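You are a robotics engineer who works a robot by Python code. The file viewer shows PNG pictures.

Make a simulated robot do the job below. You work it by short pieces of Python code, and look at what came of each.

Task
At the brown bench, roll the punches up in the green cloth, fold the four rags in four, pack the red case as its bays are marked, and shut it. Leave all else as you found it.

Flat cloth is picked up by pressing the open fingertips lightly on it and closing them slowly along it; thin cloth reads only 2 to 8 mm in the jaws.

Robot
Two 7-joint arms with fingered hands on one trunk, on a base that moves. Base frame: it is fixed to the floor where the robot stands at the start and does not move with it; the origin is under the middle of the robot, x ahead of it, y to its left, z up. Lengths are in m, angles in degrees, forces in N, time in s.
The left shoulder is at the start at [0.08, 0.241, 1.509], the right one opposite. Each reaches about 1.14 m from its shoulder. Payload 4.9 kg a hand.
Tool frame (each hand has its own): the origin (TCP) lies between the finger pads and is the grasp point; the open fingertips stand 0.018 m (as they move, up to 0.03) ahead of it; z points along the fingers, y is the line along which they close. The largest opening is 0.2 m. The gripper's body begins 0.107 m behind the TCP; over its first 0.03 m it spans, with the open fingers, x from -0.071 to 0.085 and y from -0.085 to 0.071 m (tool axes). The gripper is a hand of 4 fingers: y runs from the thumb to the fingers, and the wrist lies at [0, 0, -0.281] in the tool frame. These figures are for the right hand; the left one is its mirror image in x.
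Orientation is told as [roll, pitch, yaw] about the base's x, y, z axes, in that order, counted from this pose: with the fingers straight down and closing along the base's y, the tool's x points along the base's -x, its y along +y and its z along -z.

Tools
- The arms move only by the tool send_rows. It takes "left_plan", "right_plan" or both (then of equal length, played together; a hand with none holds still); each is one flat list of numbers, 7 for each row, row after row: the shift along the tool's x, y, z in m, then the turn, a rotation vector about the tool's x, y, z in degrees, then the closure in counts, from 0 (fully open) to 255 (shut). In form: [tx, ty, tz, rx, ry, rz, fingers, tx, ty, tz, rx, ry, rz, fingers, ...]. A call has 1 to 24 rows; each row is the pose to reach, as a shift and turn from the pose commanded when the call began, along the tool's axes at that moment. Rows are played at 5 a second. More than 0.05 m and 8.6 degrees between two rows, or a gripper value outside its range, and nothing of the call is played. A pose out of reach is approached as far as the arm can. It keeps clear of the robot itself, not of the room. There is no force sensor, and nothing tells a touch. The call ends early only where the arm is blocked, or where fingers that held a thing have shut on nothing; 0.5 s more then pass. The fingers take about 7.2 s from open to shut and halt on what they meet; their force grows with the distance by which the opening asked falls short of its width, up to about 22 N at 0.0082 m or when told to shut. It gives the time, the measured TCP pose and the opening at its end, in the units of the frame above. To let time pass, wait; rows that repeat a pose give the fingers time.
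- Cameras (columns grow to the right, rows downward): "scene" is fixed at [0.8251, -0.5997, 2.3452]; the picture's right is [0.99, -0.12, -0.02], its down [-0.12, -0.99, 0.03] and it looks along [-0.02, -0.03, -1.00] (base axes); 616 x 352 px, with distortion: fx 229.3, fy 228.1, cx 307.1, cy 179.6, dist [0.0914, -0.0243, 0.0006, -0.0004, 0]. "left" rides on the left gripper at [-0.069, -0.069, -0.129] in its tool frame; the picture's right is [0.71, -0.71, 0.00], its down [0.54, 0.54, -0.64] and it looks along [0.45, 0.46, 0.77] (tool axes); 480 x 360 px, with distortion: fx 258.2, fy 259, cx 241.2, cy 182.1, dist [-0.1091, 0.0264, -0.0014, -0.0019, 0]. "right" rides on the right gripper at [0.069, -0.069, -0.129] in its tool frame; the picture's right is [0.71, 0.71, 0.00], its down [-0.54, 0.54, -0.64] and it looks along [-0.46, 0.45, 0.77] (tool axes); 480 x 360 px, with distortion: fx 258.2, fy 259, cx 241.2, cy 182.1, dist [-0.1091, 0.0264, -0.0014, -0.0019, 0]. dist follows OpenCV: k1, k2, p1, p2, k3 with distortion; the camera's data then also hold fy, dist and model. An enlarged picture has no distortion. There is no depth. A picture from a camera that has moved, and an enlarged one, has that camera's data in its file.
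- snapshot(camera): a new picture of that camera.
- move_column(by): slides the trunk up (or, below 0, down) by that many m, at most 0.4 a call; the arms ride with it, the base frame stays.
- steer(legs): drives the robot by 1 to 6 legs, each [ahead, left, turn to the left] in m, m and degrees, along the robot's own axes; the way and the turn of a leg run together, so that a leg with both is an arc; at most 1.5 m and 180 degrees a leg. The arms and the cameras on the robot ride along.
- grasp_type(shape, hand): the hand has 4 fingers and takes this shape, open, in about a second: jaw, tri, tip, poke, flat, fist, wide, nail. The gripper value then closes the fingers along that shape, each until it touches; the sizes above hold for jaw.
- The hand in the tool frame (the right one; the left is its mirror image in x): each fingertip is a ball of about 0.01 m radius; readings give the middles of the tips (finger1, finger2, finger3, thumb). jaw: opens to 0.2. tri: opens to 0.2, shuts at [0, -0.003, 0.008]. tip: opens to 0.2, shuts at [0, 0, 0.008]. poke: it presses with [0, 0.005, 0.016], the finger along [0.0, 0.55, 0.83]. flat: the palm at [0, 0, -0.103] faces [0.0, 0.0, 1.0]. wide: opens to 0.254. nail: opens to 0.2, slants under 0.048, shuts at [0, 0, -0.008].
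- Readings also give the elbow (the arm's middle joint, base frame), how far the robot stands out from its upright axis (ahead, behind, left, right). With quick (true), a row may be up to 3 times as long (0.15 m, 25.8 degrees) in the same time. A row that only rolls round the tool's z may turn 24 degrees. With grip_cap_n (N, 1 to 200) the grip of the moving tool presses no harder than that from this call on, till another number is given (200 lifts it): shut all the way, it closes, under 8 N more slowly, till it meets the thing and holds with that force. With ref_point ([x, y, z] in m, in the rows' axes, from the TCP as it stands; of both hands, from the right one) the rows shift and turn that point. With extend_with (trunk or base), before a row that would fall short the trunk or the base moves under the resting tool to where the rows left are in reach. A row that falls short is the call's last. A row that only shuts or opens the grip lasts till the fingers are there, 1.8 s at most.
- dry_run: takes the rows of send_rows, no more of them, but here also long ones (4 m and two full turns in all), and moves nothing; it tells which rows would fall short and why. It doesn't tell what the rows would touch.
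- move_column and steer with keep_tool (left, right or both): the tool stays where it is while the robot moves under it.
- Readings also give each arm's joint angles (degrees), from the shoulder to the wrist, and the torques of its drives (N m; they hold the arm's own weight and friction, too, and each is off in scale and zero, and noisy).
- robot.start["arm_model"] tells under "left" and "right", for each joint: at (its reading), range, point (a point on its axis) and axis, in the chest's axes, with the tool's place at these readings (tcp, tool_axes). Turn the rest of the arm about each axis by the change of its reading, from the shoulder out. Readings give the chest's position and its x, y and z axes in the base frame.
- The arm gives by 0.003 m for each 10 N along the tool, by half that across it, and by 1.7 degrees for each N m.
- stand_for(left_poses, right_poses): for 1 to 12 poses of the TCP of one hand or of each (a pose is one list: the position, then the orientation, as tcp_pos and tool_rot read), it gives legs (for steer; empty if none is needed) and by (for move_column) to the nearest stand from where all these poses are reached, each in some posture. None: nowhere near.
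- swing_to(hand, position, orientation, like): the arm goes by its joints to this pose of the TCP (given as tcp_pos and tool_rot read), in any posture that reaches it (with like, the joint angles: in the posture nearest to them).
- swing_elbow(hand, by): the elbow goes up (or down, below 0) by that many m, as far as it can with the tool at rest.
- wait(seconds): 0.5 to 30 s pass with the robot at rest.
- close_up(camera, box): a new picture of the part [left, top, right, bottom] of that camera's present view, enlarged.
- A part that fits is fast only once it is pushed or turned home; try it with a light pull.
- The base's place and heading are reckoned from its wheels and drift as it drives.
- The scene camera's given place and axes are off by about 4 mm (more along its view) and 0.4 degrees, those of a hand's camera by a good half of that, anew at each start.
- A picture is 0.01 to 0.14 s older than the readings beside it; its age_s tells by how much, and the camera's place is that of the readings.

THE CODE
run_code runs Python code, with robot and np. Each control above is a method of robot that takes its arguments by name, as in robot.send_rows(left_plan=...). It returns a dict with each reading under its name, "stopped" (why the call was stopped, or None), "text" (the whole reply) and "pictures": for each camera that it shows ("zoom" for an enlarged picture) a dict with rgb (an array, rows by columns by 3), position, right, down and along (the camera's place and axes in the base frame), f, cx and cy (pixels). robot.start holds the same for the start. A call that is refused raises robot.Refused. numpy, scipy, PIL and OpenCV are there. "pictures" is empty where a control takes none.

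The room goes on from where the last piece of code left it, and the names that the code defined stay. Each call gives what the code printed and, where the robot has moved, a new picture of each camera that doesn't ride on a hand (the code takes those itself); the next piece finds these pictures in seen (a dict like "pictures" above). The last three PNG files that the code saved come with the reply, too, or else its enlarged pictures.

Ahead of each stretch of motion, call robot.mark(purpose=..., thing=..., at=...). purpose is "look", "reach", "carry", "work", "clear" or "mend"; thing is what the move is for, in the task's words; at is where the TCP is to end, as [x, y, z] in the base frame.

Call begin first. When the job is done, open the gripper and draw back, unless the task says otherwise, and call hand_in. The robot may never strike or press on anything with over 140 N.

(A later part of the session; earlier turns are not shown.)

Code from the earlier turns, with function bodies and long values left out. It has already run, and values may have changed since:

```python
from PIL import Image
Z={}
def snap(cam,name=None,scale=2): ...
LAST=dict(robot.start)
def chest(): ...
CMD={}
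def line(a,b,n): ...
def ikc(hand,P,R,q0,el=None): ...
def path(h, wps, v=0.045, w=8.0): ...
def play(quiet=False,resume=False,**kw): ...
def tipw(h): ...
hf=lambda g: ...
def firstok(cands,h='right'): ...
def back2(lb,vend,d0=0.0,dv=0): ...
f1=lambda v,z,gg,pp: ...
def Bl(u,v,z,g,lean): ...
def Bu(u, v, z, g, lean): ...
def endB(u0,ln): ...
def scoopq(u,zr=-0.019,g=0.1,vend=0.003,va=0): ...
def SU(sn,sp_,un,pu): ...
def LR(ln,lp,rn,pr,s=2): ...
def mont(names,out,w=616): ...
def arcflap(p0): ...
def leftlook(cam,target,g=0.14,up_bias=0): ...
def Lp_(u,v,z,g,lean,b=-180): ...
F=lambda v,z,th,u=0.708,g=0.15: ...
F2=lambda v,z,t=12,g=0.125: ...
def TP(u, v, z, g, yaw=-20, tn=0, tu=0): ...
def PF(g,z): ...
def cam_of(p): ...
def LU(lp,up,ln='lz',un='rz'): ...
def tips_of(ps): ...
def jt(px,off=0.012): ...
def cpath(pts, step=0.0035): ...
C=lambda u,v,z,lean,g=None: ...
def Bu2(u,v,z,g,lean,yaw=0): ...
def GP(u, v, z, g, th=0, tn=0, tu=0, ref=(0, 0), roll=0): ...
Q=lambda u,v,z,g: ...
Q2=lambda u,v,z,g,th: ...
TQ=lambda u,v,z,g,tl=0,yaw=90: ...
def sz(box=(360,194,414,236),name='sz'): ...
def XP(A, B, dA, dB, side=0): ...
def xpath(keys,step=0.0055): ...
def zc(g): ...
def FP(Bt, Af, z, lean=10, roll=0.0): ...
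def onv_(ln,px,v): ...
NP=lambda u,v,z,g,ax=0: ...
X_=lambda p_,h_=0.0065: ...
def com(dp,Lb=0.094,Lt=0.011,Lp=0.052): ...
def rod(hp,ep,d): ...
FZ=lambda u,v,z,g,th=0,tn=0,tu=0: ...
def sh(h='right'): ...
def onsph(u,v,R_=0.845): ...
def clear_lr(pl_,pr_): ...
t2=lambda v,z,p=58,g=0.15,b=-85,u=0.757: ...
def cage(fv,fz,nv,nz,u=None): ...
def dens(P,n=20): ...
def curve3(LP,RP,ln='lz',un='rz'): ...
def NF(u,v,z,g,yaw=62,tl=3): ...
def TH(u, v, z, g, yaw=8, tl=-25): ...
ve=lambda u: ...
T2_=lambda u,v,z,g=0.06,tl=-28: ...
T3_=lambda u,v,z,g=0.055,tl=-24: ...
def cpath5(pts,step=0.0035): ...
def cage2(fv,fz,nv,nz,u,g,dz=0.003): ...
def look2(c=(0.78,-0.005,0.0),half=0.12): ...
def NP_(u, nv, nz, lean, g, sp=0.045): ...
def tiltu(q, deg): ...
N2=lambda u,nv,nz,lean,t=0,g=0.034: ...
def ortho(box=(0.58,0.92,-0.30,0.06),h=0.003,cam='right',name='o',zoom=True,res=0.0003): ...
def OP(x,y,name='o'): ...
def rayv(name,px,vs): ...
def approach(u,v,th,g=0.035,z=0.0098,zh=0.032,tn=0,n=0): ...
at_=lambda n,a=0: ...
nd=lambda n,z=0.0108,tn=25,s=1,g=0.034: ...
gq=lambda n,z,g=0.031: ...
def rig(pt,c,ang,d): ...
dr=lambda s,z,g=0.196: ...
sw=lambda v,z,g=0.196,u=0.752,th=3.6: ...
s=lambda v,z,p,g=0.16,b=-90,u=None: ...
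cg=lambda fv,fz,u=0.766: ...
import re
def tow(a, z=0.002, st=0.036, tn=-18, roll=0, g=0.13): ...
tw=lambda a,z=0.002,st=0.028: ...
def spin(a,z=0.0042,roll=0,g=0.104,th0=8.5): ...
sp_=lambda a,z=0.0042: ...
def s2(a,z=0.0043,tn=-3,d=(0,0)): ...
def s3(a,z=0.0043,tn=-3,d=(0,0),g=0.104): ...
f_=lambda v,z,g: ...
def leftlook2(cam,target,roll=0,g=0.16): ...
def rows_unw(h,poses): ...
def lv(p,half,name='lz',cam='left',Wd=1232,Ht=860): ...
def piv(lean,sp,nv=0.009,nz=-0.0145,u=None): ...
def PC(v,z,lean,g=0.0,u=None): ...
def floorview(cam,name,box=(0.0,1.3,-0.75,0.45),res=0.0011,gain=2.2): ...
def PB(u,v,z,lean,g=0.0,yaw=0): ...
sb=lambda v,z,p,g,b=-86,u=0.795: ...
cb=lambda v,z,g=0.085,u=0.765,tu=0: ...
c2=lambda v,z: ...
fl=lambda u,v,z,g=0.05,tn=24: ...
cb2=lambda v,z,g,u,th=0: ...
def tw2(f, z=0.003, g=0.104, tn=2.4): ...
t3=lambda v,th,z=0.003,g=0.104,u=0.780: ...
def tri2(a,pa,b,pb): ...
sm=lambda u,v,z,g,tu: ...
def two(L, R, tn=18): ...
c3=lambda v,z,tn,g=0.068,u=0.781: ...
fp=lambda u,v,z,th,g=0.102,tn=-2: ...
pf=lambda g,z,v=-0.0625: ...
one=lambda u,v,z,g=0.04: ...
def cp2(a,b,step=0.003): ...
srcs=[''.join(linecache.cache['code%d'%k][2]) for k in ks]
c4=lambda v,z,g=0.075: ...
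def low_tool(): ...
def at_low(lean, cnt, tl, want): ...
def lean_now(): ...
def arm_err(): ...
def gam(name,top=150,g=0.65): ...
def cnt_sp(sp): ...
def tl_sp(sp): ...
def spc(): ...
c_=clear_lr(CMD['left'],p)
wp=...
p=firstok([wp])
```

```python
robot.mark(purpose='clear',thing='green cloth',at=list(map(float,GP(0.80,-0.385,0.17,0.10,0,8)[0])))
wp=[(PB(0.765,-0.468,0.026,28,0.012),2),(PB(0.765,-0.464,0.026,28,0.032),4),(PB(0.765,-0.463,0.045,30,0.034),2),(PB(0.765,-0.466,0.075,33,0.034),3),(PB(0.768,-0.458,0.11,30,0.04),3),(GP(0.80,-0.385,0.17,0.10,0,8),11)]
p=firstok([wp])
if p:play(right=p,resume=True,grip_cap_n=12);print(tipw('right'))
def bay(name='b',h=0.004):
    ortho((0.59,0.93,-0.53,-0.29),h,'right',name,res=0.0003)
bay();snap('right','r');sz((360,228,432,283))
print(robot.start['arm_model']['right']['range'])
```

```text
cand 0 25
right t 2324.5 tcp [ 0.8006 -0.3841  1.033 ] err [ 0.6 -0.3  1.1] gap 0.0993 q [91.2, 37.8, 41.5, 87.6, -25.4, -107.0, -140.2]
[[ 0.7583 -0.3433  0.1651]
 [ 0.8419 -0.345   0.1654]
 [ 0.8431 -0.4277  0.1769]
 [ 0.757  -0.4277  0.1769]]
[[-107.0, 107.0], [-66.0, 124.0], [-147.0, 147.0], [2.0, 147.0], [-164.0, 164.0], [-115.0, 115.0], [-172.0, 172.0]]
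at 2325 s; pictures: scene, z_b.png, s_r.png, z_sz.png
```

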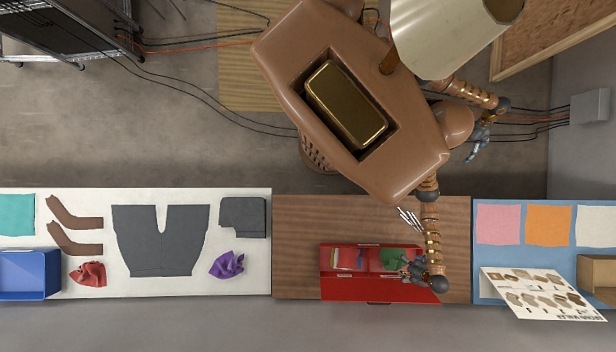

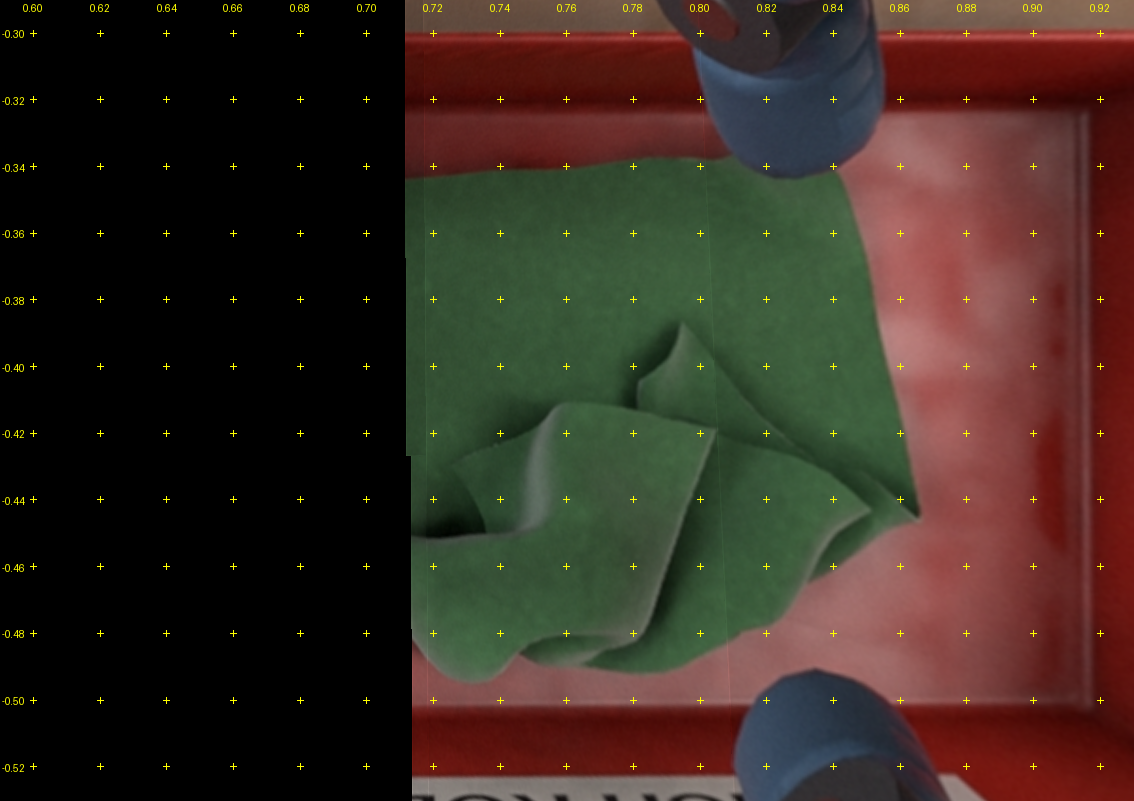

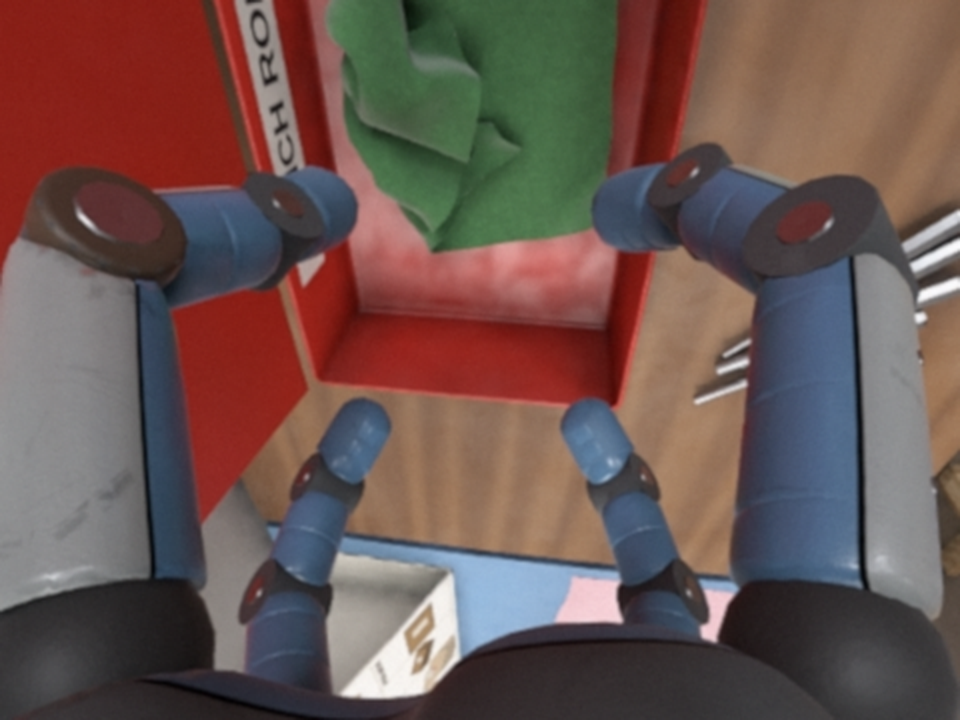

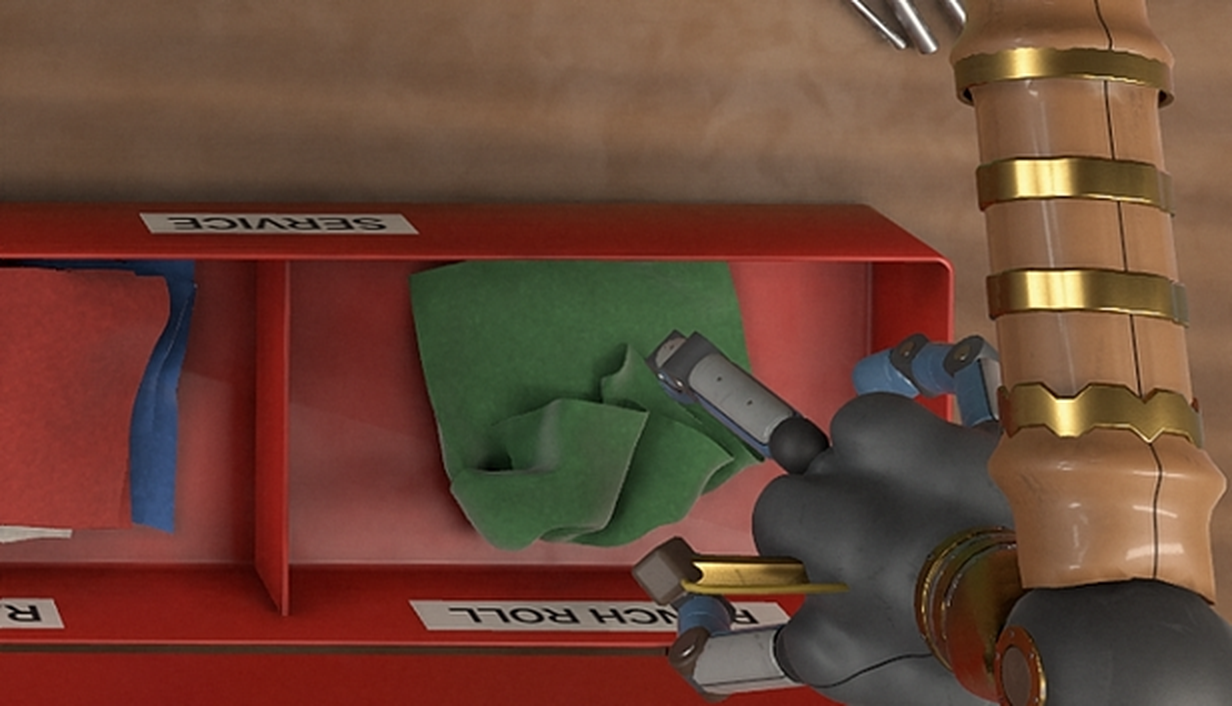

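```python
def cz(cam,box,name,top=None,g=0.8):
    z=robot.close_up(camera=cam,box=list(box))['pictures']['zoom'];Z[name]=z;a=z['rgb'].astype(float)
    if top:a=np.clip((a/top)**g*255,0,255)
    Image.fromarray(a.astype('u1')).resize((1232,int(1232*a.shape[0]/a.shape[1])),Image.LANCZOS).save(f'z_{name}.png')
cz('right',(150,0,330,135),'c1',150)
cz('right',(230,70,320,137),'c2',150)
cz('scene',(374,244,416,274),'c3',170)
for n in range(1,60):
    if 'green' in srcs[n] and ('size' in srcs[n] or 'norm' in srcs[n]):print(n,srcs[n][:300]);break
```

```text
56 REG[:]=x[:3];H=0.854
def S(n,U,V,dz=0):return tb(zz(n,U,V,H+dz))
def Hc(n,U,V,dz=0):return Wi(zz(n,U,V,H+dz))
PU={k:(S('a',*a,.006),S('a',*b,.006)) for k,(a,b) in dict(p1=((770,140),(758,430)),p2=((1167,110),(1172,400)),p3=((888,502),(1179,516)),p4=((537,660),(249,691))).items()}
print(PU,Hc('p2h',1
at 2325 s; pictures: z_c1.png, z_c2.png, z_c3.png
```

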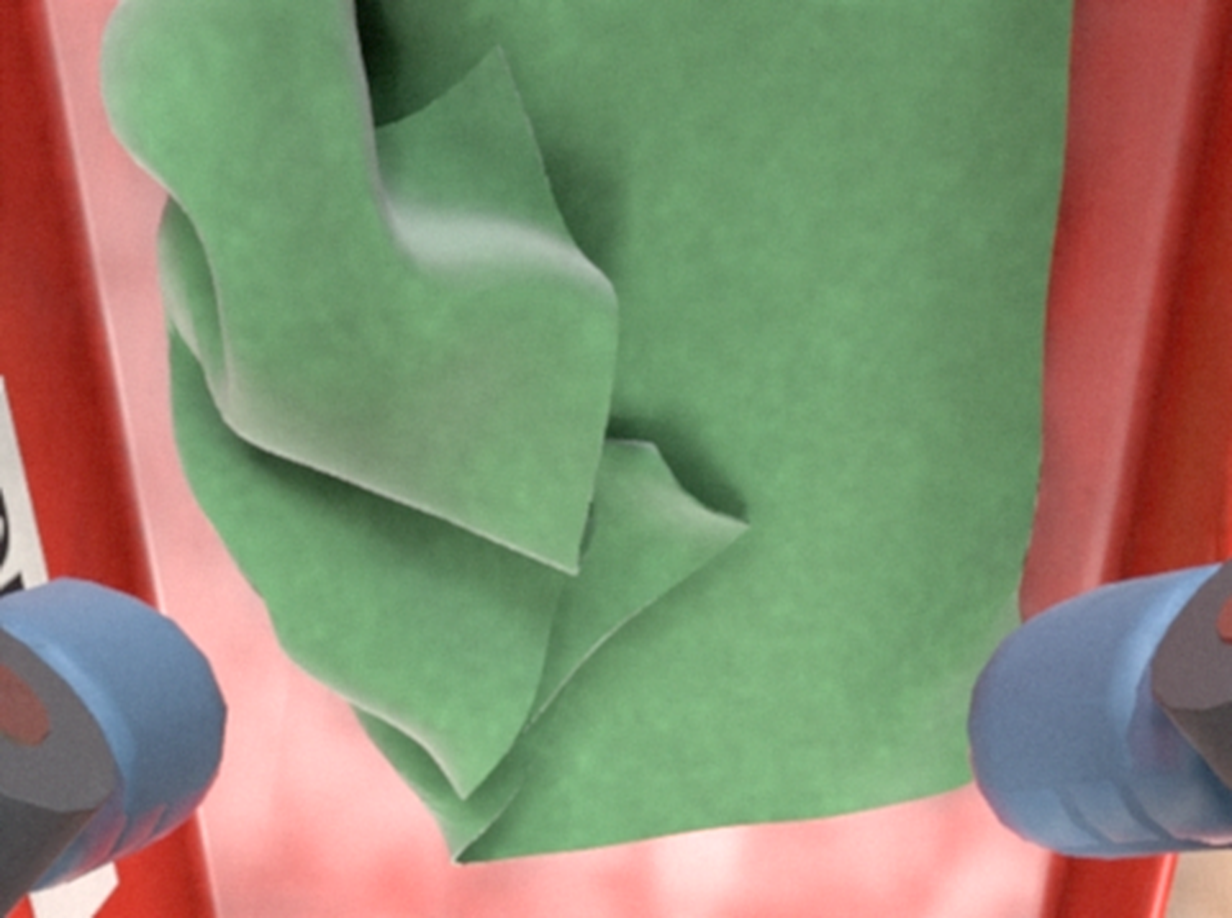

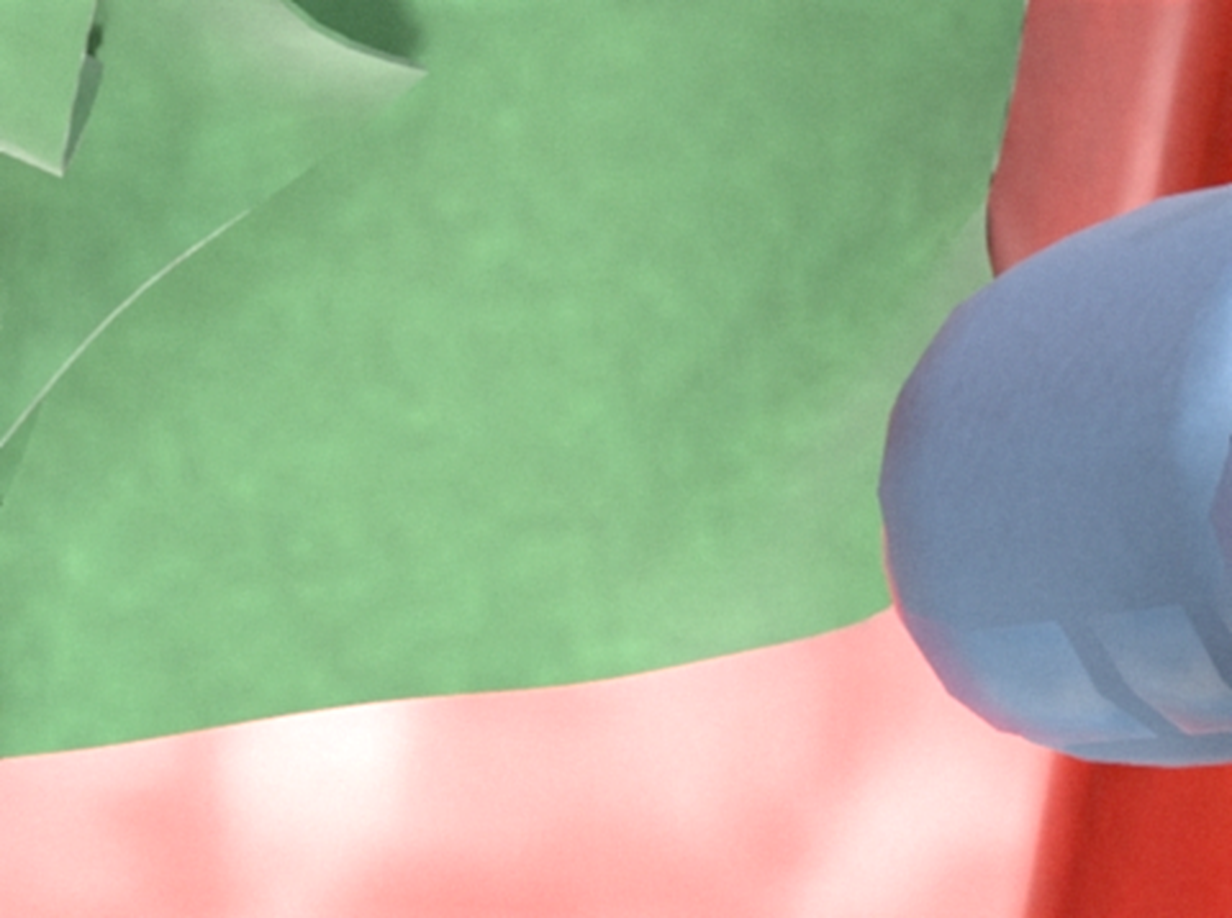

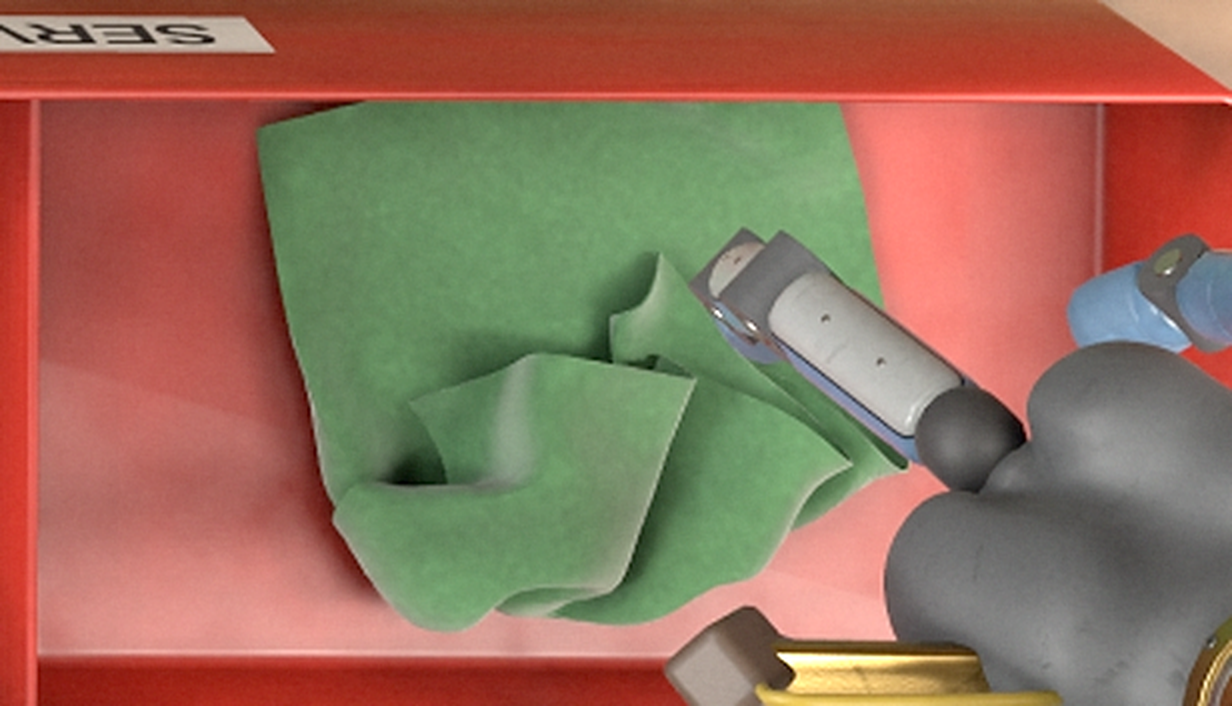

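View /workdir/runs/start0

```text
2.1G	/workdir/runs/start0
1.3M	/workdir/runs/start0/diff.png
20K	/workdir/runs/start0/fit.png
1.1M	/workdir/runs/start0/m1.png
1.1M	/workdir/runs/start0/m2.png
1.1M	/workdir/runs/start0/m3.png
4.0K	/workdir/runs/start0/now.json
820M	/workdir/runs/start0/pics
4.0K	/workdir/runs/start0/pics/000_left.json
228K	/workdir/runs/start0/pics/000_left.png
4.0K	/workdir/runs/start0/pics/000_right.json
224K	/workdir/runs/start0/pics/000_right.png
4.0K	/workdir/runs/start0/pics/000_scene.json
316K	/workdir/runs/start0/pics/000_scene.png
4.0K	/workdir/runs/start0/pics/001_scene.json
316K	/workdir/runs/start0/pics/001_scene.png
4.0K	/workdir/runs/start0/pics/002_zoom.json
288K	/workdir/runs/start0/pics/002_zoom.png
4.0K	/workdir/runs/start0/pics/003_zoom.json
264K	/workdir/runs/start0/pics/003_zoom.png
4.0K	/workdir/runs/start0/pics/004_zoom.json
264K	/workdir/runs/start0/pics/004_zoom.png
4.0K	/workdir/runs/start0/pics/005_zoom.json
260K	/workdir/runs/start0/pics/005_zoom.png
4.0K	/workdir/runs/start0/pics/006_zoom.json
268K	/workdir/runs/start0/pics/006_zoom.png
4.0K	/workdir/runs/start0/pics/007_zoom.json
276K	/workdir/runs/start0/pics/007_zoom.png
4.0K	/workdir/runs/start0/pics/008_zoom.json
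336K	/workdir/runs/start0/pics/008_zoom.png
4.0K	/workdir/runs/start0/pics/009_left.json
232K	/workdir/runs/start0/pics/009_left.png
4.0K	/workdir/runs/start0/pics/010_right.json
224K	/workdir/runs/start0/pics/010_right.png
4.0K	/workdir/runs/start0/pics/011_scene.json
316K	/workdir/runs/start0/pics/011_scene.png
4.0K	/workdir/runs/start0/pics/012_zoom.json
196K	/workdir/runs/start0/pics/012_zoom.png
4.0K	/workdir/runs/start0/pics/013_zoom.json
252K	/workdir/runs/start0/pics/013_zoom.png
4.0K	/workdir/runs/start0/pics/014_zoom.json
268K	/workdir/runs/start0/pics/014_zoom.png
4.0K	/workdir/runs/start0/pics/017_right.json
224K	/workdir/runs/start0/pics/017_right.png
4.0K	/workdir/runs/start0/pics/018_left.json
232K	/workdir/runs/start0/pics/018_left.png
4.0K	/workdir/runs/start0/pics/019_zoom.json
336K	/workdir/runs/start0/pics/019_zoom.png
4.0K	/workdir/runs/start0/pics/020_scene.json
316K	/workdir/runs/start0/pics/020_scene.png
4.0K	/workdir/runs/start0/pics/022_right.json
220K	/workdir/runs/start0/pics/022_right.png
4.0K	/workdir/runs/start0/pics/023_left.json
232K	/workdir/runs/start0/pics/023_left.png
4.0K	/workdir/runs/start0/pics/024_scene.json
312K	/workdir/runs/start0/pics/024_scene.png
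4.0K	/workdir/runs/start0/pics/025_scene.json
312K	/workdir/runs/start0/pics/025_scene.png
4.0K	/workdir/runs/start0/pics/026_zoom.json
312K	/workdir/runs/start0/pics/026_zoom.png
4.0K	/workdir/runs/start0/pics/027_zoom.json
220K	/workdir/runs/start0/pics/027_zoom.png
4.0K	/workdir/runs/start0/pics/028_zoom.json
216K	/workdir/runs/start0/pics/028_zoom.png
4.0K	/workdir/runs/start0/pics/029_zoom.json
296K	/workdir/runs/start0/pics/029_zoom.png
4.0K	/workdir/runs/start0/pics/030_zoom.json
204K	/workdir/runs/start0/pics/030_zoom.png
4.0K	/workdir/runs/start0/pics/031_zoom.json
320K	/workdir/runs/start0/pics/031_zoom.png
4.0K	/workdir/runs/start0/pics/033_scene.json
316K	/workdir/runs/start0/pics/033_scene.png
4.0K	/workdir/runs/start0/pics/034_right.json
220K	/workdir/runs/start0/pics/034_right.png
4.0K	/workdir/runs/start0/pics/035_left.json
232K	/workdir/runs/start0/pics/035_left.png
4.0K	/workdir/runs/start0/pics/036_zoom.json
336K	/workdir/runs/start0/pics/036_zoom.png
4.0K	/workdir/runs/start0/pics/038_scene.json
312K	/workdir/runs/start0/pics/038_scene.png
4.0K	/workdir/runs/start0/pics/040_right.json
220K	/workdir/runs/start0/pics/040_right.png
4.0K	/workdir/runs/start0/pics/041_left.json
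232K	/workdir/runs/start0/pics/041_left.png
4.0K	/workdir/runs/start0/pics/042_scene.json
316K	/workdir/runs/start0/pics/042_scene.png
4.0K	/workdir/runs/start0/pics/043_scene.json
312K	/workdir/runs/start0/pics/043_scene.png
4.0K	/workdir/runs/start0/pics/045_scene.json
316K	/workdir/runs/start0/pics/045_scene.png
4.0K	/workdir/runs/start0/pics/048_scene.json
308K	/workdir/runs/start0/pics/048_scene.png
4.0K	/workdir/runs/start0/pics/050_scene.json
312K	/workdir/runs/start0/pics/050_scene.png
4.0K	/workdir/runs/start0/pics/052_scene.json
308K	/workdir/runs/start0/pics/052_scene.png
4.0K	/workdir/runs/start0/pics/054_scene.json
308K	/workdir/runs/start0/pics/054_scene.png
4.0K	/workdir/runs/start0/pics/055_right.json
224K	/workdir/runs/start0/pics/055_right.png
4.0K	/workdir/runs/start0/pics/056_left.json
216K	/workdir/runs/start0/pics/056_left.png
4.0K	/workdir/runs/start0/pics/057_zoom.json
316K	/workdir/runs/start0/pics/057_zoom.png
4.0K	/workdir/runs/start0/pics/059_scene.json
308K	/workdir/runs/start0/pics/059_scene.png
4.0K	/workdir/runs/start0/pics/061_scene.json
308K	/workdir/runs/start0/pics/061_scene.png
4.0K	/workdir/runs/start0/pics/063_zoom.json
324K	/workdir/runs/start0/pics/063_zoom.png
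4.0K	/workdir/runs/start0/pics/064_scene.json
308K	/workdir/runs/start0/pics/064_scene.png
4.0K	/workdir/runs/start0/pics/066_scene.json
308K	/workdir/runs/start0/pics/066_scene.png
4.0K	/workdir/runs/start0/pics/068_scene.json
304K	/workdir/runs/start0/pics/068_scene.png
4.0K	/workdir/runs/start0/pics/069_zoom.json
312K	/workdir/runs/start0/pics/069_zoom.png
4.0K	/workdir/runs/start0/pics/070_left.json
216K	/workdir/runs/start0/pics/070_left.png
4.0K	/workdir/runs/start0/pics/071_right.json
220K	/workdir/runs/start0/pics/071_right.png
4.0K	/workdir/runs/start0/pics/073_scene.json
304K	/workdir/runs/start0/pics/073_scene.png
4.0K	/workdir/runs/start0/pics/075_scene.json
304K	/workdir/runs/start0/pics/075_scene.png
4.0K	/workdir/runs/start0/pics/080_scene.json
304K	/workdir/runs/start0/pics/080_scene.png
4.0K	/workdir/runs/start0/pics/082_zoom.json
280K	/workdir/runs/start0/pics/082_zoom.png
4.0K	/workdir/runs/start0/pics/086_scene.json
308K	/workdir/runs/start0/pics/086_scene.png
4.0K	/workdir/runs/start0/pics/088_scene.json
308K	/workdir/runs/start0/pics/088_scene.png
4.0K	/workdir/runs/start0/pics/093_scene.json
308K	/workdir/runs/start0/pics/093_scene.png
4.0K	/workdir/runs/start0/pics/095_scene.json
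308K	/workdir/runs/start0/pics/095_scene.png
4.0K	/workdir/runs/start0/pics/096_zoom.json
304K	/workdir/runs/start0/pics/096_zoom.png
4.0K	/workdir/runs/start0/pics/097_left.json
216K	/workdir/runs/start0/pics/097_left.png
4.0K	/workdir/runs/start0/pics/098_right.json
212K	/workdir/runs/start0/pics/098_right.png
4.0K	/workdir/runs/start0/pics/1001_left.json
212K	/workdir/runs/start0/pics/1001_left.png
4.0K	/workdir/runs/start0/pics/1002_zoom.json
196K	/workdir/runs/start0/pics/1002_zoom.png
4.0K	/workdir/runs/start0/pics/1003_right.json
216K	/workdir/runs/start0/pics/1003_right.png
4.0K	/workdir/runs/start0/pics/1004_scene.json
308K	/workdir/runs/start0/pics/1004_scene.png
4.0K	/workdir/runs/start0/pics/1005_zoom.json
284K	/workdir/runs/start0/pics/1005_zoom.png
4.0K	/workdir/runs/start0/pics/1006_scene.json
308K	/workdir/runs/start0/pics/1006_scene.png
4.0K	/workdir/runs/start0/pics/1009_left.json
212K	/workdir/runs/start0/pics/1009_left.png
4.0K	/workdir/runs/start0/pics/100_scene.json
308K	/workdir/runs/start0/pics/100_scene.png
4.0K	/workdir/runs/start0/pics/1010_zoom.json
196K	/workdir/runs/start0/pics/1010_zoom.png
4.0K	/workdir/runs/start0/pics/1011_right.json
212K	/workdir/runs/start0/pics/1011_right.png
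4.0K	/workdir/runs/start0/pics/1012_scene.json
308K	/workdir/runs/start0/pics/1012_scene.png
4.0K	/workdir/runs/start0/pics/1013_zoom.json
292K	/workdir/runs/start0/pics/1013_zoom.png
4.0K	/workdir/runs/start0/pics/1014_scene.json
308K	/workdir/runs/start0/pics/1014_scene.png
4.0K	/workdir/runs/start0/pics/1017_left.json
212K	/workdir/runs/start0/pics/1017_left.png
4.0K	/workdir/runs/start0/pics/1018_zoom.json
200K	/workdir/runs/start0/pics/1018_zoom.png
4.0K	/workdir/runs/start0/pics/1019_right.json
216K	/workdir/runs/start0/pics/1019_right.png
4.0K	/workdir/runs/start0/pics/1020_scene.json
308K	/workdir/runs/start0/pics/1020_scene.png
4.0K	/workdir/runs/start0/pics/1021_zoom.json
296K	/workdir/runs/start0/pics/1021_zoom.png
4.0K	/workdir/runs/start0/pics/1022_scene.json
308K	/workdir/runs/start0/pics/1022_scene.png
4.0K	/workdir/runs/start0/pics/1026_left.json
208K	/workdir/runs/start0/pics/1026_left.png
4.0K	/workdir/runs/start0/pics/1027_zoom.json
192K	/workdir/runs/start0/pics/1027_zoom.png
4.0K	/workdir/runs/start0/pics/1028_right.json
212K	/workdir/runs/start0/pics/1028_right.png
4.0K	/workdir/runs/start0/pics/1029_scene.json
308K	/workdir/runs/start0/pics/1029_scene.png
4.0K	/workdir/runs/start0/pics/102_scene.json
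308K	/workdir/runs/start0/pics/102_scene.png
< truncated lines 193-7004 >
4.0K	/workdir/runs/start0/pics/940_scene.json
308K	/workdir/runs/start0/pics/940_scene.png
4.0K	/workdir/runs/start0/pics/950_scene.json
308K	/workdir/runs/start0/pics/950_scene.png
4.0K	/workdir/runs/start0/pics/951_scene.json
308K	/workdir/runs/start0/pics/951_scene.png
4.0K	/workdir/runs/start0/pics/952_zoom.json
276K	/workdir/runs/start0/pics/952_zoom.png
4.0K	/workdir/runs/start0/pics/954_left.json
216K	/workdir/runs/start0/pics/954_left.png
4.0K	/workdir/runs/start0/pics/955_right.json
212K	/workdir/runs/start0/pics/955_right.png
4.0K	/workdir/runs/start0/pics/956_scene.json
308K	/workdir/runs/start0/pics/956_scene.png
4.0K	/workdir/runs/start0/pics/957_scene.json
308K	/workdir/runs/start0/pics/957_scene.png
4.0K	/workdir/runs/start0/pics/958_zoom.json
276K	/workdir/runs/start0/pics/958_zoom.png
4.0K	/workdir/runs/start0/pics/959_zoom.json
288K	/workdir/runs/start0/pics/959_zoom.png
4.0K	/workdir/runs/start0/pics/960_left.json
216K	/workdir/runs/start0/pics/960_left.png
4.0K	/workdir/runs/start0/pics/961_zoom.json
176K	/workdir/runs/start0/pics/961_zoom.png
4.0K	/workdir/runs/start0/pics/967_scene.json
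308K	/workdir/runs/start0/pics/967_scene.png
4.0K	/workdir/runs/start0/pics/970_left.json
204K	/workdir/runs/start0/pics/970_left.png
4.0K	/workdir/runs/start0/pics/971_zoom.json
184K	/workdir/runs/start0/pics/971_zoom.png
4.0K	/workdir/runs/start0/pics/972_left.json
204K	/workdir/runs/start0/pics/972_left.png
4.0K	/workdir/runs/start0/pics/973_scene.json
308K	/workdir/runs/start0/pics/973_scene.png
4.0K	/workdir/runs/start0/pics/977_left.json
208K	/workdir/runs/start0/pics/977_left.png
4.0K	/workdir/runs/start0/pics/978_right.json
208K	/workdir/runs/start0/pics/978_right.png
4.0K	/workdir/runs/start0/pics/979_scene.json
308K	/workdir/runs/start0/pics/979_scene.png
4.0K	/workdir/runs/start0/pics/980_zoom.json
292K	/workdir/runs/start0/pics/980_zoom.png
4.0K	/workdir/runs/start0/pics/981_scene.json
308K	/workdir/runs/start0/pics/981_scene.png
4.0K	/workdir/runs/start0/pics/986_left.json
208K	/workdir/runs/start0/pics/986_left.png
4.0K	/workdir/runs/start0/pics/987_zoom.json
180K	/workdir/runs/start0/pics/987_zoom.png
4.0K	/workdir/runs/start0/pics/988_right.json
220K	/workdir/runs/start0/pics/988_right.png
4.0K	/workdir/runs/start0/pics/989_scene.json
308K	/workdir/runs/start0/pics/989_scene.png
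4.0K	/workdir/runs/start0/pics/992_left.json
208K	/workdir/runs/start0/pics/992_left.png
4.0K	/workdir/runs/start0/pics/993_zoom.json
196K	/workdir/runs/start0/pics/993_zoom.png
4.0K	/workdir/runs/start0/pics/994_right.json
216K	/workdir/runs/start0/pics/994_right.png
4.0K	/workdir/runs/start0/pics/995_scene.json
308K	/workdir/runs/start0/pics/995_scene.png
4.0K	/workdir/runs/start0/pics/996_zoom.json
284K	/workdir/runs/start0/pics/996_zoom.png
4.0K	/workdir/runs/start0/pics/997_scene.json
308K	/workdir/runs/start0/pics/997_scene.png
4.0K	/workdir/runs/start0/pics/998_zoom.json
200K	/workdir/runs/start0/pics/998_zoom.png
4.0K	/workdir/runs/start0/pics/999_zoom.json
280K	/workdir/runs/start0/pics/999_zoom.png
0	/workdir/runs/start0/printed.txt
656K	/workdir/runs/start0/ref_o.png
520K	/workdir/runs/start0/s_a3.png
480K	/workdir/runs/start0/s_l.png
496K	/workdir/runs/start0/s_l.png.png
500K	/workdir/runs/start0/s_l1.png
520K	/workdir/runs/start0/s_l12.png
584K	/workdir/runs/start0/s_l2.png
588K	/workdir/runs/start0/s_l3.png
596K	/workdir/runs/start0/s_l4.png
536K	/workdir/runs/start0/s_l5.png
528K	/workdir/runs/start0/s_l6.png
536K	/workdir/runs/start0/s_l7.png
424K	/workdir/runs/start0/s_l8.png
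580K	/workdir/runs/start0/s_left0.png
544K	/workdir/runs/start0/s_r.png
520K	/workdir/runs/start0/s_r.png.png
520K	/workdir/runs/start0/s_r0.png
564K	/workdir/runs/start0/s_r1.png
540K	/workdir/runs/start0/s_r10.png
544K	/workdir/runs/start0/s_r11.png
512K	/workdir/runs/start0/s_r12.png
516K	/workdir/runs/start0/s_r13.png
508K	/workdir/runs/start0/s_r14.png
520K	/workdir/runs/start0/s_r2.png
568K	/workdir/runs/start0/s_r3.png
568K	/workdir/runs/start0/s_r4.png
588K	/workdir/runs/start0/s_r5.png
572K	/workdir/runs/start0/s_r6.png
552K	/workdir/runs/start0/s_r7.png
508K	/workdir/runs/start0/s_r8.png
572K	/workdir/runs/start0/s_right0.png
868K	/workdir/runs/start0/s_s2.png
868K	/workdir/runs/start0/s_s4.png
844K	/workdir/runs/start0/s_sc.png
868K	/workdir/runs/start0/s_scene0.png
628K	/workdir/runs/start0/z_L1.png
616K	/workdir/runs/start0/z_L2.png
800K	/workdir/runs/start0/z_S1.png
696K	/workdir/runs/start0/z_a.png
848K	/workdir/runs/start0/z_a1.png
648K	/workdir/runs/start0/z_a1c.png
768K	/workdir/runs/start0/z_a2.png
644K	/workdir/runs/start0/z_a4.png
796K	/workdir/runs/start0/z_all.png
804K	/workdir/runs/start0/z_aw.png
448K	/workdir/runs/start0/z_b.png
828K	/workdir/runs/start0/z_b10.png
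872K	/workdir/runs/start0/z_b11.png
864K	/workdir/runs/start0/z_b6.png
752K	/workdir/runs/start0/z_b7.png
844K	/workdir/runs/start0/z_b8.png
836K	/workdir/runs/start0/z_b9.png
956K	/workdir/runs/start0/z_back.png
884K	/workdir/runs/start0/z_base5.png
740K	/workdir/runs/start0/z_bl.png
784K	/workdir/runs/start0/z_c.png
652K	/workdir/runs/start0/z_c0.png
840K	/workdir/runs/start0/z_c1.png
728K	/workdir/runs/start0/z_c2.png
836K	/workdir/runs/start0/z_c3.png
724K	/workdir/runs/start0/z_cf.png
704K	/workdir/runs/start0/z_d.png
656K	/workdir/runs/start0/z_fl.png
896K	/workdir/runs/start0/z_fl2.png
832K	/workdir/runs/start0/z_fl3.png
708K	/workdir/runs/start0/z_fr.png
476K	/workdir/runs/start0/z_fz.png
312K	/workdir/runs/start0/z_g.png
968K	/workdir/runs/start0/z_h1.png
972K	/workdir/runs/start0/z_h1o.png
696K	/workdir/runs/start0/z_l.png
616K	/workdir/runs/start0/z_l1.png
752K	/workdir/runs/start0/z_l2.png
628K	/workdir/runs/start0/z_l3.png
500K	/workdir/runs/start0/z_l4.png
660K	/workdir/runs/start0/z_lv.png
548K	/workdir/runs/start0/z_lv2.png
636K	/workdir/runs/start0/z_lw.png
636K	/workdir/runs/start0/z_lz.png
676K	/workdir/runs/start0/z_lz.png.png
660K	/workdir/runs/start0/z_lz0.png
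624K	/workdir/runs/start0/z_lz2.png
740K	/workdir/runs/start0/z_m1.png
488K	/workdir/runs/start0/z_o.png
608K	/workdir/runs/start0/z_ol.png
572K	/workdir/runs/start0/z_p2h.png
868K	/workdir/runs/start0/z_pr.png
760K	/workdir/runs/start0/z_prl.png
588K	/workdir/runs/start0/z_r.png
632K	/workdir/runs/start0/z_r0.png
636K	/workdir/runs/start0/z_r1.png
760K	/workdir/runs/start0/z_r2.png
648K	/workdir/runs/start0/z_r3.png
688K	/workdir/runs/start0/z_r4.png
292K	/workdir/runs/start0/z_r5.png
692K	/workdir/runs/start0/z_red.png
720K	/workdir/runs/start0/z_red0.png
656K	/workdir/runs/start0/z_ref.png
772K	/workdir/runs/start0/z_rr.png
720K	/workdir/runs/start0/z_rv.png
632K	/workdir/runs/start0/z_rv0.png
636K	/workdir/runs/start0/z_rv1.png
648K	/workdir/runs/start0/z_rv2.png
632K	/workdir/runs/start0/z_rw.png
624K	/workdir/runs/start0/z_rz.png
616K	/workdir/runs/start0/z_rz0.png
696K	/workdir/runs/start0/z_rz2.png
752K	/workdir/runs/start0/z_sg.png
772K	/workdir/runs/start0/z_sz.png
784K	/workdir/runs/start0/z_sz2.png
888K	/workdir/runs/start0/z_top.png
592K	/workdir/runs/start0/z_u1.png
684K	/workdir/runs/start0/z_u2.png
300K	/workdir/runs/start0/z_u2e.png
664K	/workdir/runs/start0/z_u3.png
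632K	/workdir/runs/start0/z_under.png
732K	/workdir/runs/start0/z_w.png
752K	/workdir/runs/start0/z_w0.png
768K	/workdir/runs/start0/z_w1.png
684K	/workdir/runs/start0/z_y.png
668K	/workdir/runs/start0/z_y0.png
564K	/workdir/runs/start0/z_yl.png
```

View /workdir/runs/start0/pics/000_scene.png

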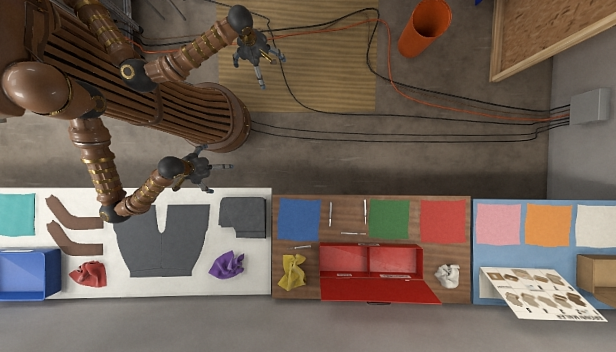

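View /workdir/runs/start0/pics/002_zoom.png

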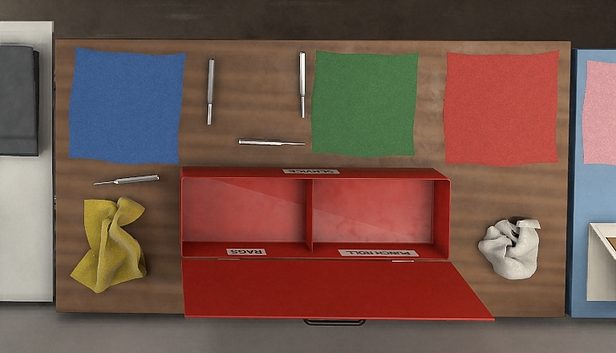

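```python
def touch(mk,z0,z1,step=0.0012,thr=0.0007):
    # lower by small steps till the tips stop following; mk(z) gives the pose
    r=play(right=[mk(z0)],resume=True,quiet=True);low=lambda:np.sort(tipw('right')[:,2])[:2].mean()
    b=low()-z0;z=z0;log=[]
    while z>z1+1e-6:
        z=max(z-step,z1);play(right=[mk(z)],resume=True,quiet=True);d=low()-z-b;log.append((round(z,4),round(float(d),4)))
        if d>thr:break
    print('touch b',round(float(b),4),log);return z
g_sp=lambda sp:2*(sp/np.sqrt(2)-0.0095)
PU_,PV_=0.689,-0.404
robot.mark(purpose='mend',thing='green cloth: take it by its hem to spread it anew',at=list(map(float,GP(PU_,PV_,0.011,0.05,10)[0])))
p=firstok([[(GP(0.71,-0.40,0.12,0.055,8,3),9),(GP(PU_,PV_,0.06,0.05,10,0),3),(GP(PU_,PV_,0.017,0.05,10,0),4)]])
play(right=p,resume=True,grip_cap_n=16);print(tipw('right'))
zc=touch(lambda z:GP(PU_,PV_,z,0.05,10,0),0.015,0.005,0.0015)
ZF=zc
p=line(CMD['right'],GP(PU_,PV_,zc+0.0003,0.008,10,0),9)+[GP(PU_,PV_,zc+0.001,0.0,10,0)]*2
play(right=p,resume=True,grip_cap_n=22,quiet=True);print(tipw('right'),spc())
play(right=[GP(PU_+0.002*k,PV_,z,0.0,10,0) for k,z in enumerate((0.016,0.026,0.042,0.06))],resume=True,quiet=True);print(spc(),LAST['right_fingertips'])
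snap('right','r');sz((368,240,424,278))
for nm,q in [('a',GP(0.80,-0.36,0.25,0.0,5,22)),('b',GP(0.93,-0.33,0.33,0.0,0,30)),('c',GP(1.0,-0.38,0.30,0.0,0,25))]:
    qq,e,an,E=ikc('right',q[0],q[1],np.array(LAST['right_joint angles']));print(nm,qq.round(0),round(float(e),4),round(float(an),2))
```

```text
cand 0 16
right t 2328.2 tcp [ 0.6896 -0.4041  0.8787] err [ 0.6 -0.2 -0.3] gap 0.0498 q [103.6, 39.7, 48.3, 63.9, -28.1, -92.5, -158.2]
[[ 0.6625 -0.384   0.0171]
 [ 0.7091 -0.376   0.0167]
 [ 0.7172 -0.423   0.0163]
 [ 0.669  -0.4337  0.0158]]
touch b -0.0007 [(0.0135, 0.0001), (0.012, 0.0003), (0.0105, 0.0013)]
[[ 0.6833 -0.4013  0.0182]
 [ 0.6971 -0.3955  0.0169]
 [ 0.6988 -0.4102  0.0164]
 [ 0.6823 -0.4152  0.0156]] (0.0142, 0.0148)
(0.0142, 0.0148) [[0.0068, -0.0008, 0.0021], [-0.0011, 0.0118, 0.0034], [-0.011, 0.0008, 0.0039], [-0.0003, -0.0128, 0.0047]]
a [  82.   35.   48.  104.  -26. -104. -148.] 0.0 0.0
b [  71.   38.   41.  108.  -35. -103. -133.] 0.0 0.0
c [  74.   46.   41.   88.  -37.  -98. -127.] 0.0 0.0
at 2336 s; pictures: scene, s_r.png, z_sz.png
```

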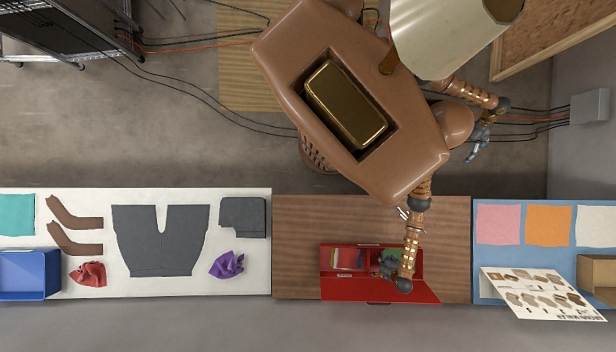

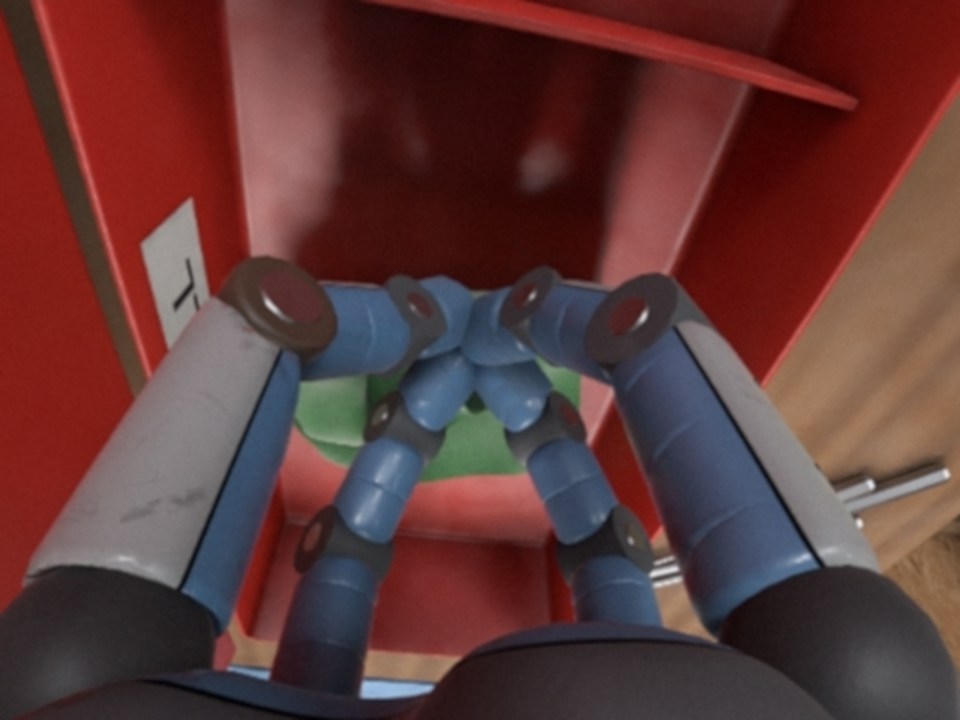

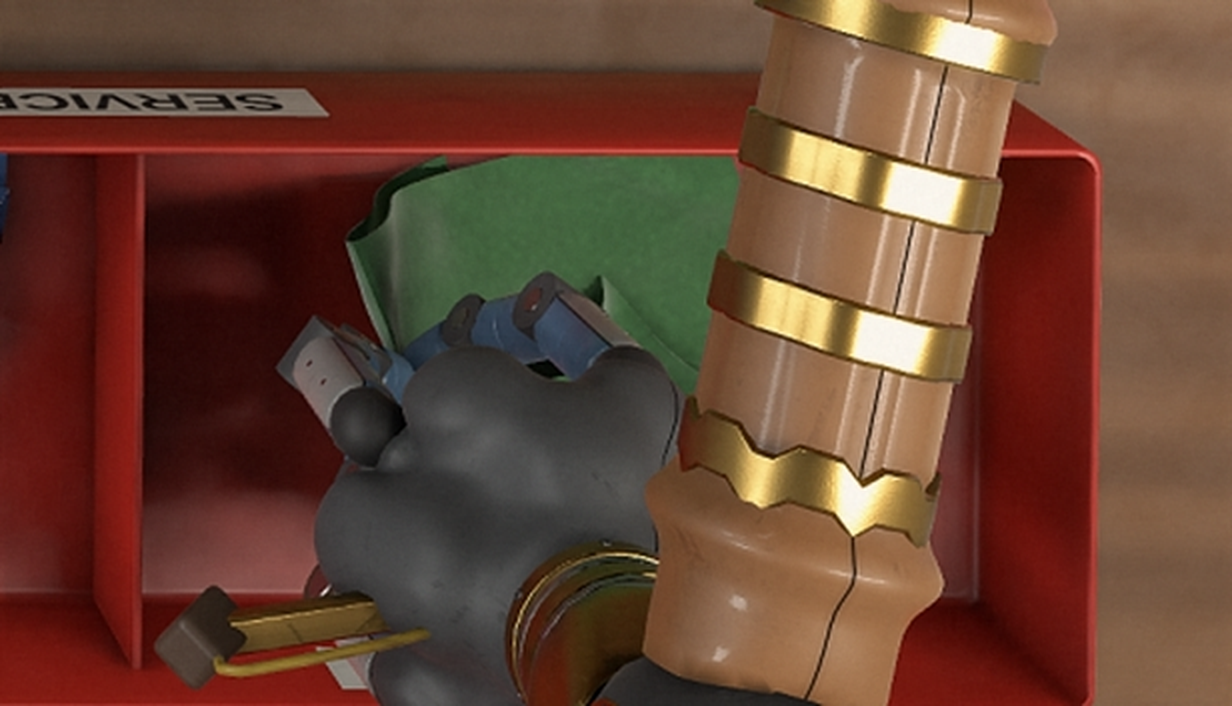

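```python
robot.mark(purpose='mend',thing='green cloth: take its far hem to lay it lengthwise',at=list(map(float,GP(0.778,-0.43,0.015,0.0,0,5)[0])))
g0=g_sp(0.06)
p=firstok([[(GP(0.72,-0.412,0.075,0.03,6,3),5),(GP(0.778,-0.428,0.06,g0,0,5),7),(GP(0.778,-0.428,0.0165,g0,0,5),4)]])
play(right=p,resume=True,grip_cap_n=16,quiet=True);print(tipw('right'));cz('right',(120,60,360,240),'c1')
p=line(CMD['right'],GP(0.778,-0.431,0.0148,0.01,0,5),10)+[GP(0.778,-0.431,0.0140,0.0,0,5)]*2
play(right=p,resume=True,grip_cap_n=22,quiet=True);print(tipw('right'),spc())
p=path('right',[(GP(0.778,-0.432,0.03,0,0,6),2),(GP(0.778,-0.44,0.07,0,0,12),3),(GP(0.778,-0.435,0.13,0,0,16),3)])
play(right=p,resume=True,quiet=True);print(spc(),LAST['right_fingertips'])
snap('right','r');lv([0.778,-0.42,0.11],0.16,'l','left')
L=[n for n in range(100,380) if 'def ' in srcs[n] and ('pinch' in srcs[n] or 'fold' in srcs[n])];print(L)
for n in L[-3:]:print('--',n,srcs[n][:1300])
```

```text
cand 0 16
[[ 0.748  -0.3971  0.0141]
 [ 0.8096 -0.3967  0.014 ]
 [ 0.8085 -0.4568  0.0186]
 [ 0.7496 -0.457   0.0186]]
[[ 0.7694 -0.422   0.0226]
 [ 0.7875 -0.4197  0.0213]
 [ 0.7865 -0.4399  0.0233]
 [ 0.7686 -0.4412  0.0227]] (0.0192, 0.0203)
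(0.019, 0.0197) [[0.0123, -0.0008, 0.0026], [0.0012, 0.0129, 0.0036], [-0.0129, -0.0007, 0.0028], [0.0, -0.015, 0.0055]]
[129, 130, 131, 132, 170, 176, 257, 262, 309, 329, 341]
-- 309 
O_=np.array([1.0676,-0.1525,0.1449]);bL,pL_=-98,28
fw=np.array([np.cos(np.radians(bL))*np.cos(np.radians(pL_)),np.sin(np.radians(bL))*np.cos(np.radians(pL_)),-np.sin(np.radians(pL_))])
lf=np.array([-np.sin(np.radians(bL)),np.cos(np.radians(bL)),0]);upv=np.cross(fw,lf)
print(fw,lf,upv,[(np.array(q)-O_)@np.array([fw,lf,upv]).T for q in [(1.0632,-0.1736,0.1476),(1.0566,-0.1889,0.1445),(1.0691,-0.1748,0.1808),(1.0627,-0.1914,0.1835)]])
-- 329 def rotdrag(c0,c1,th0,th1,g,z,n=16,lead=0.0):
    out=[]
    for s in np.arange(1,n+1)/n:
        st=min(1,s*(1+lead));c=np.array(c0)+(np.array(c1)-np.array(c0))*st
        out.append(P_(c[0],c[1],z,g,th0+(th1-th0)*s))
    return out
-- 341 def res1(P,h='right'):
    t=dryq(**{h:P});out=[]
    for x in t:
        if 'every row' in x:return 'OK'
        m=re.match(r'(\w+) hand would fall short: row ([\d, ]+) \(row \d+: ([^;]*); short by ([\d.]+) m and ([\d.]+)',x)
        if m:out.append(m.groups())
    return out or t
us=-0.08
print(res1(emul([P_(0.2,-0.145,0.05,0.16,-2.8),P_(0.2,-0.145,0.007,0.16,-2.8),P_(0.31,-0.085,0.007,0.16,0),P_(0.33,-0.06,0.07,0.12,0),pR(0.38,0.055,0.04,0.095,-90,54)],us,0)))
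at 2345 s; pictures: scene, z_c1.png, s_r.png, z_l.png
```

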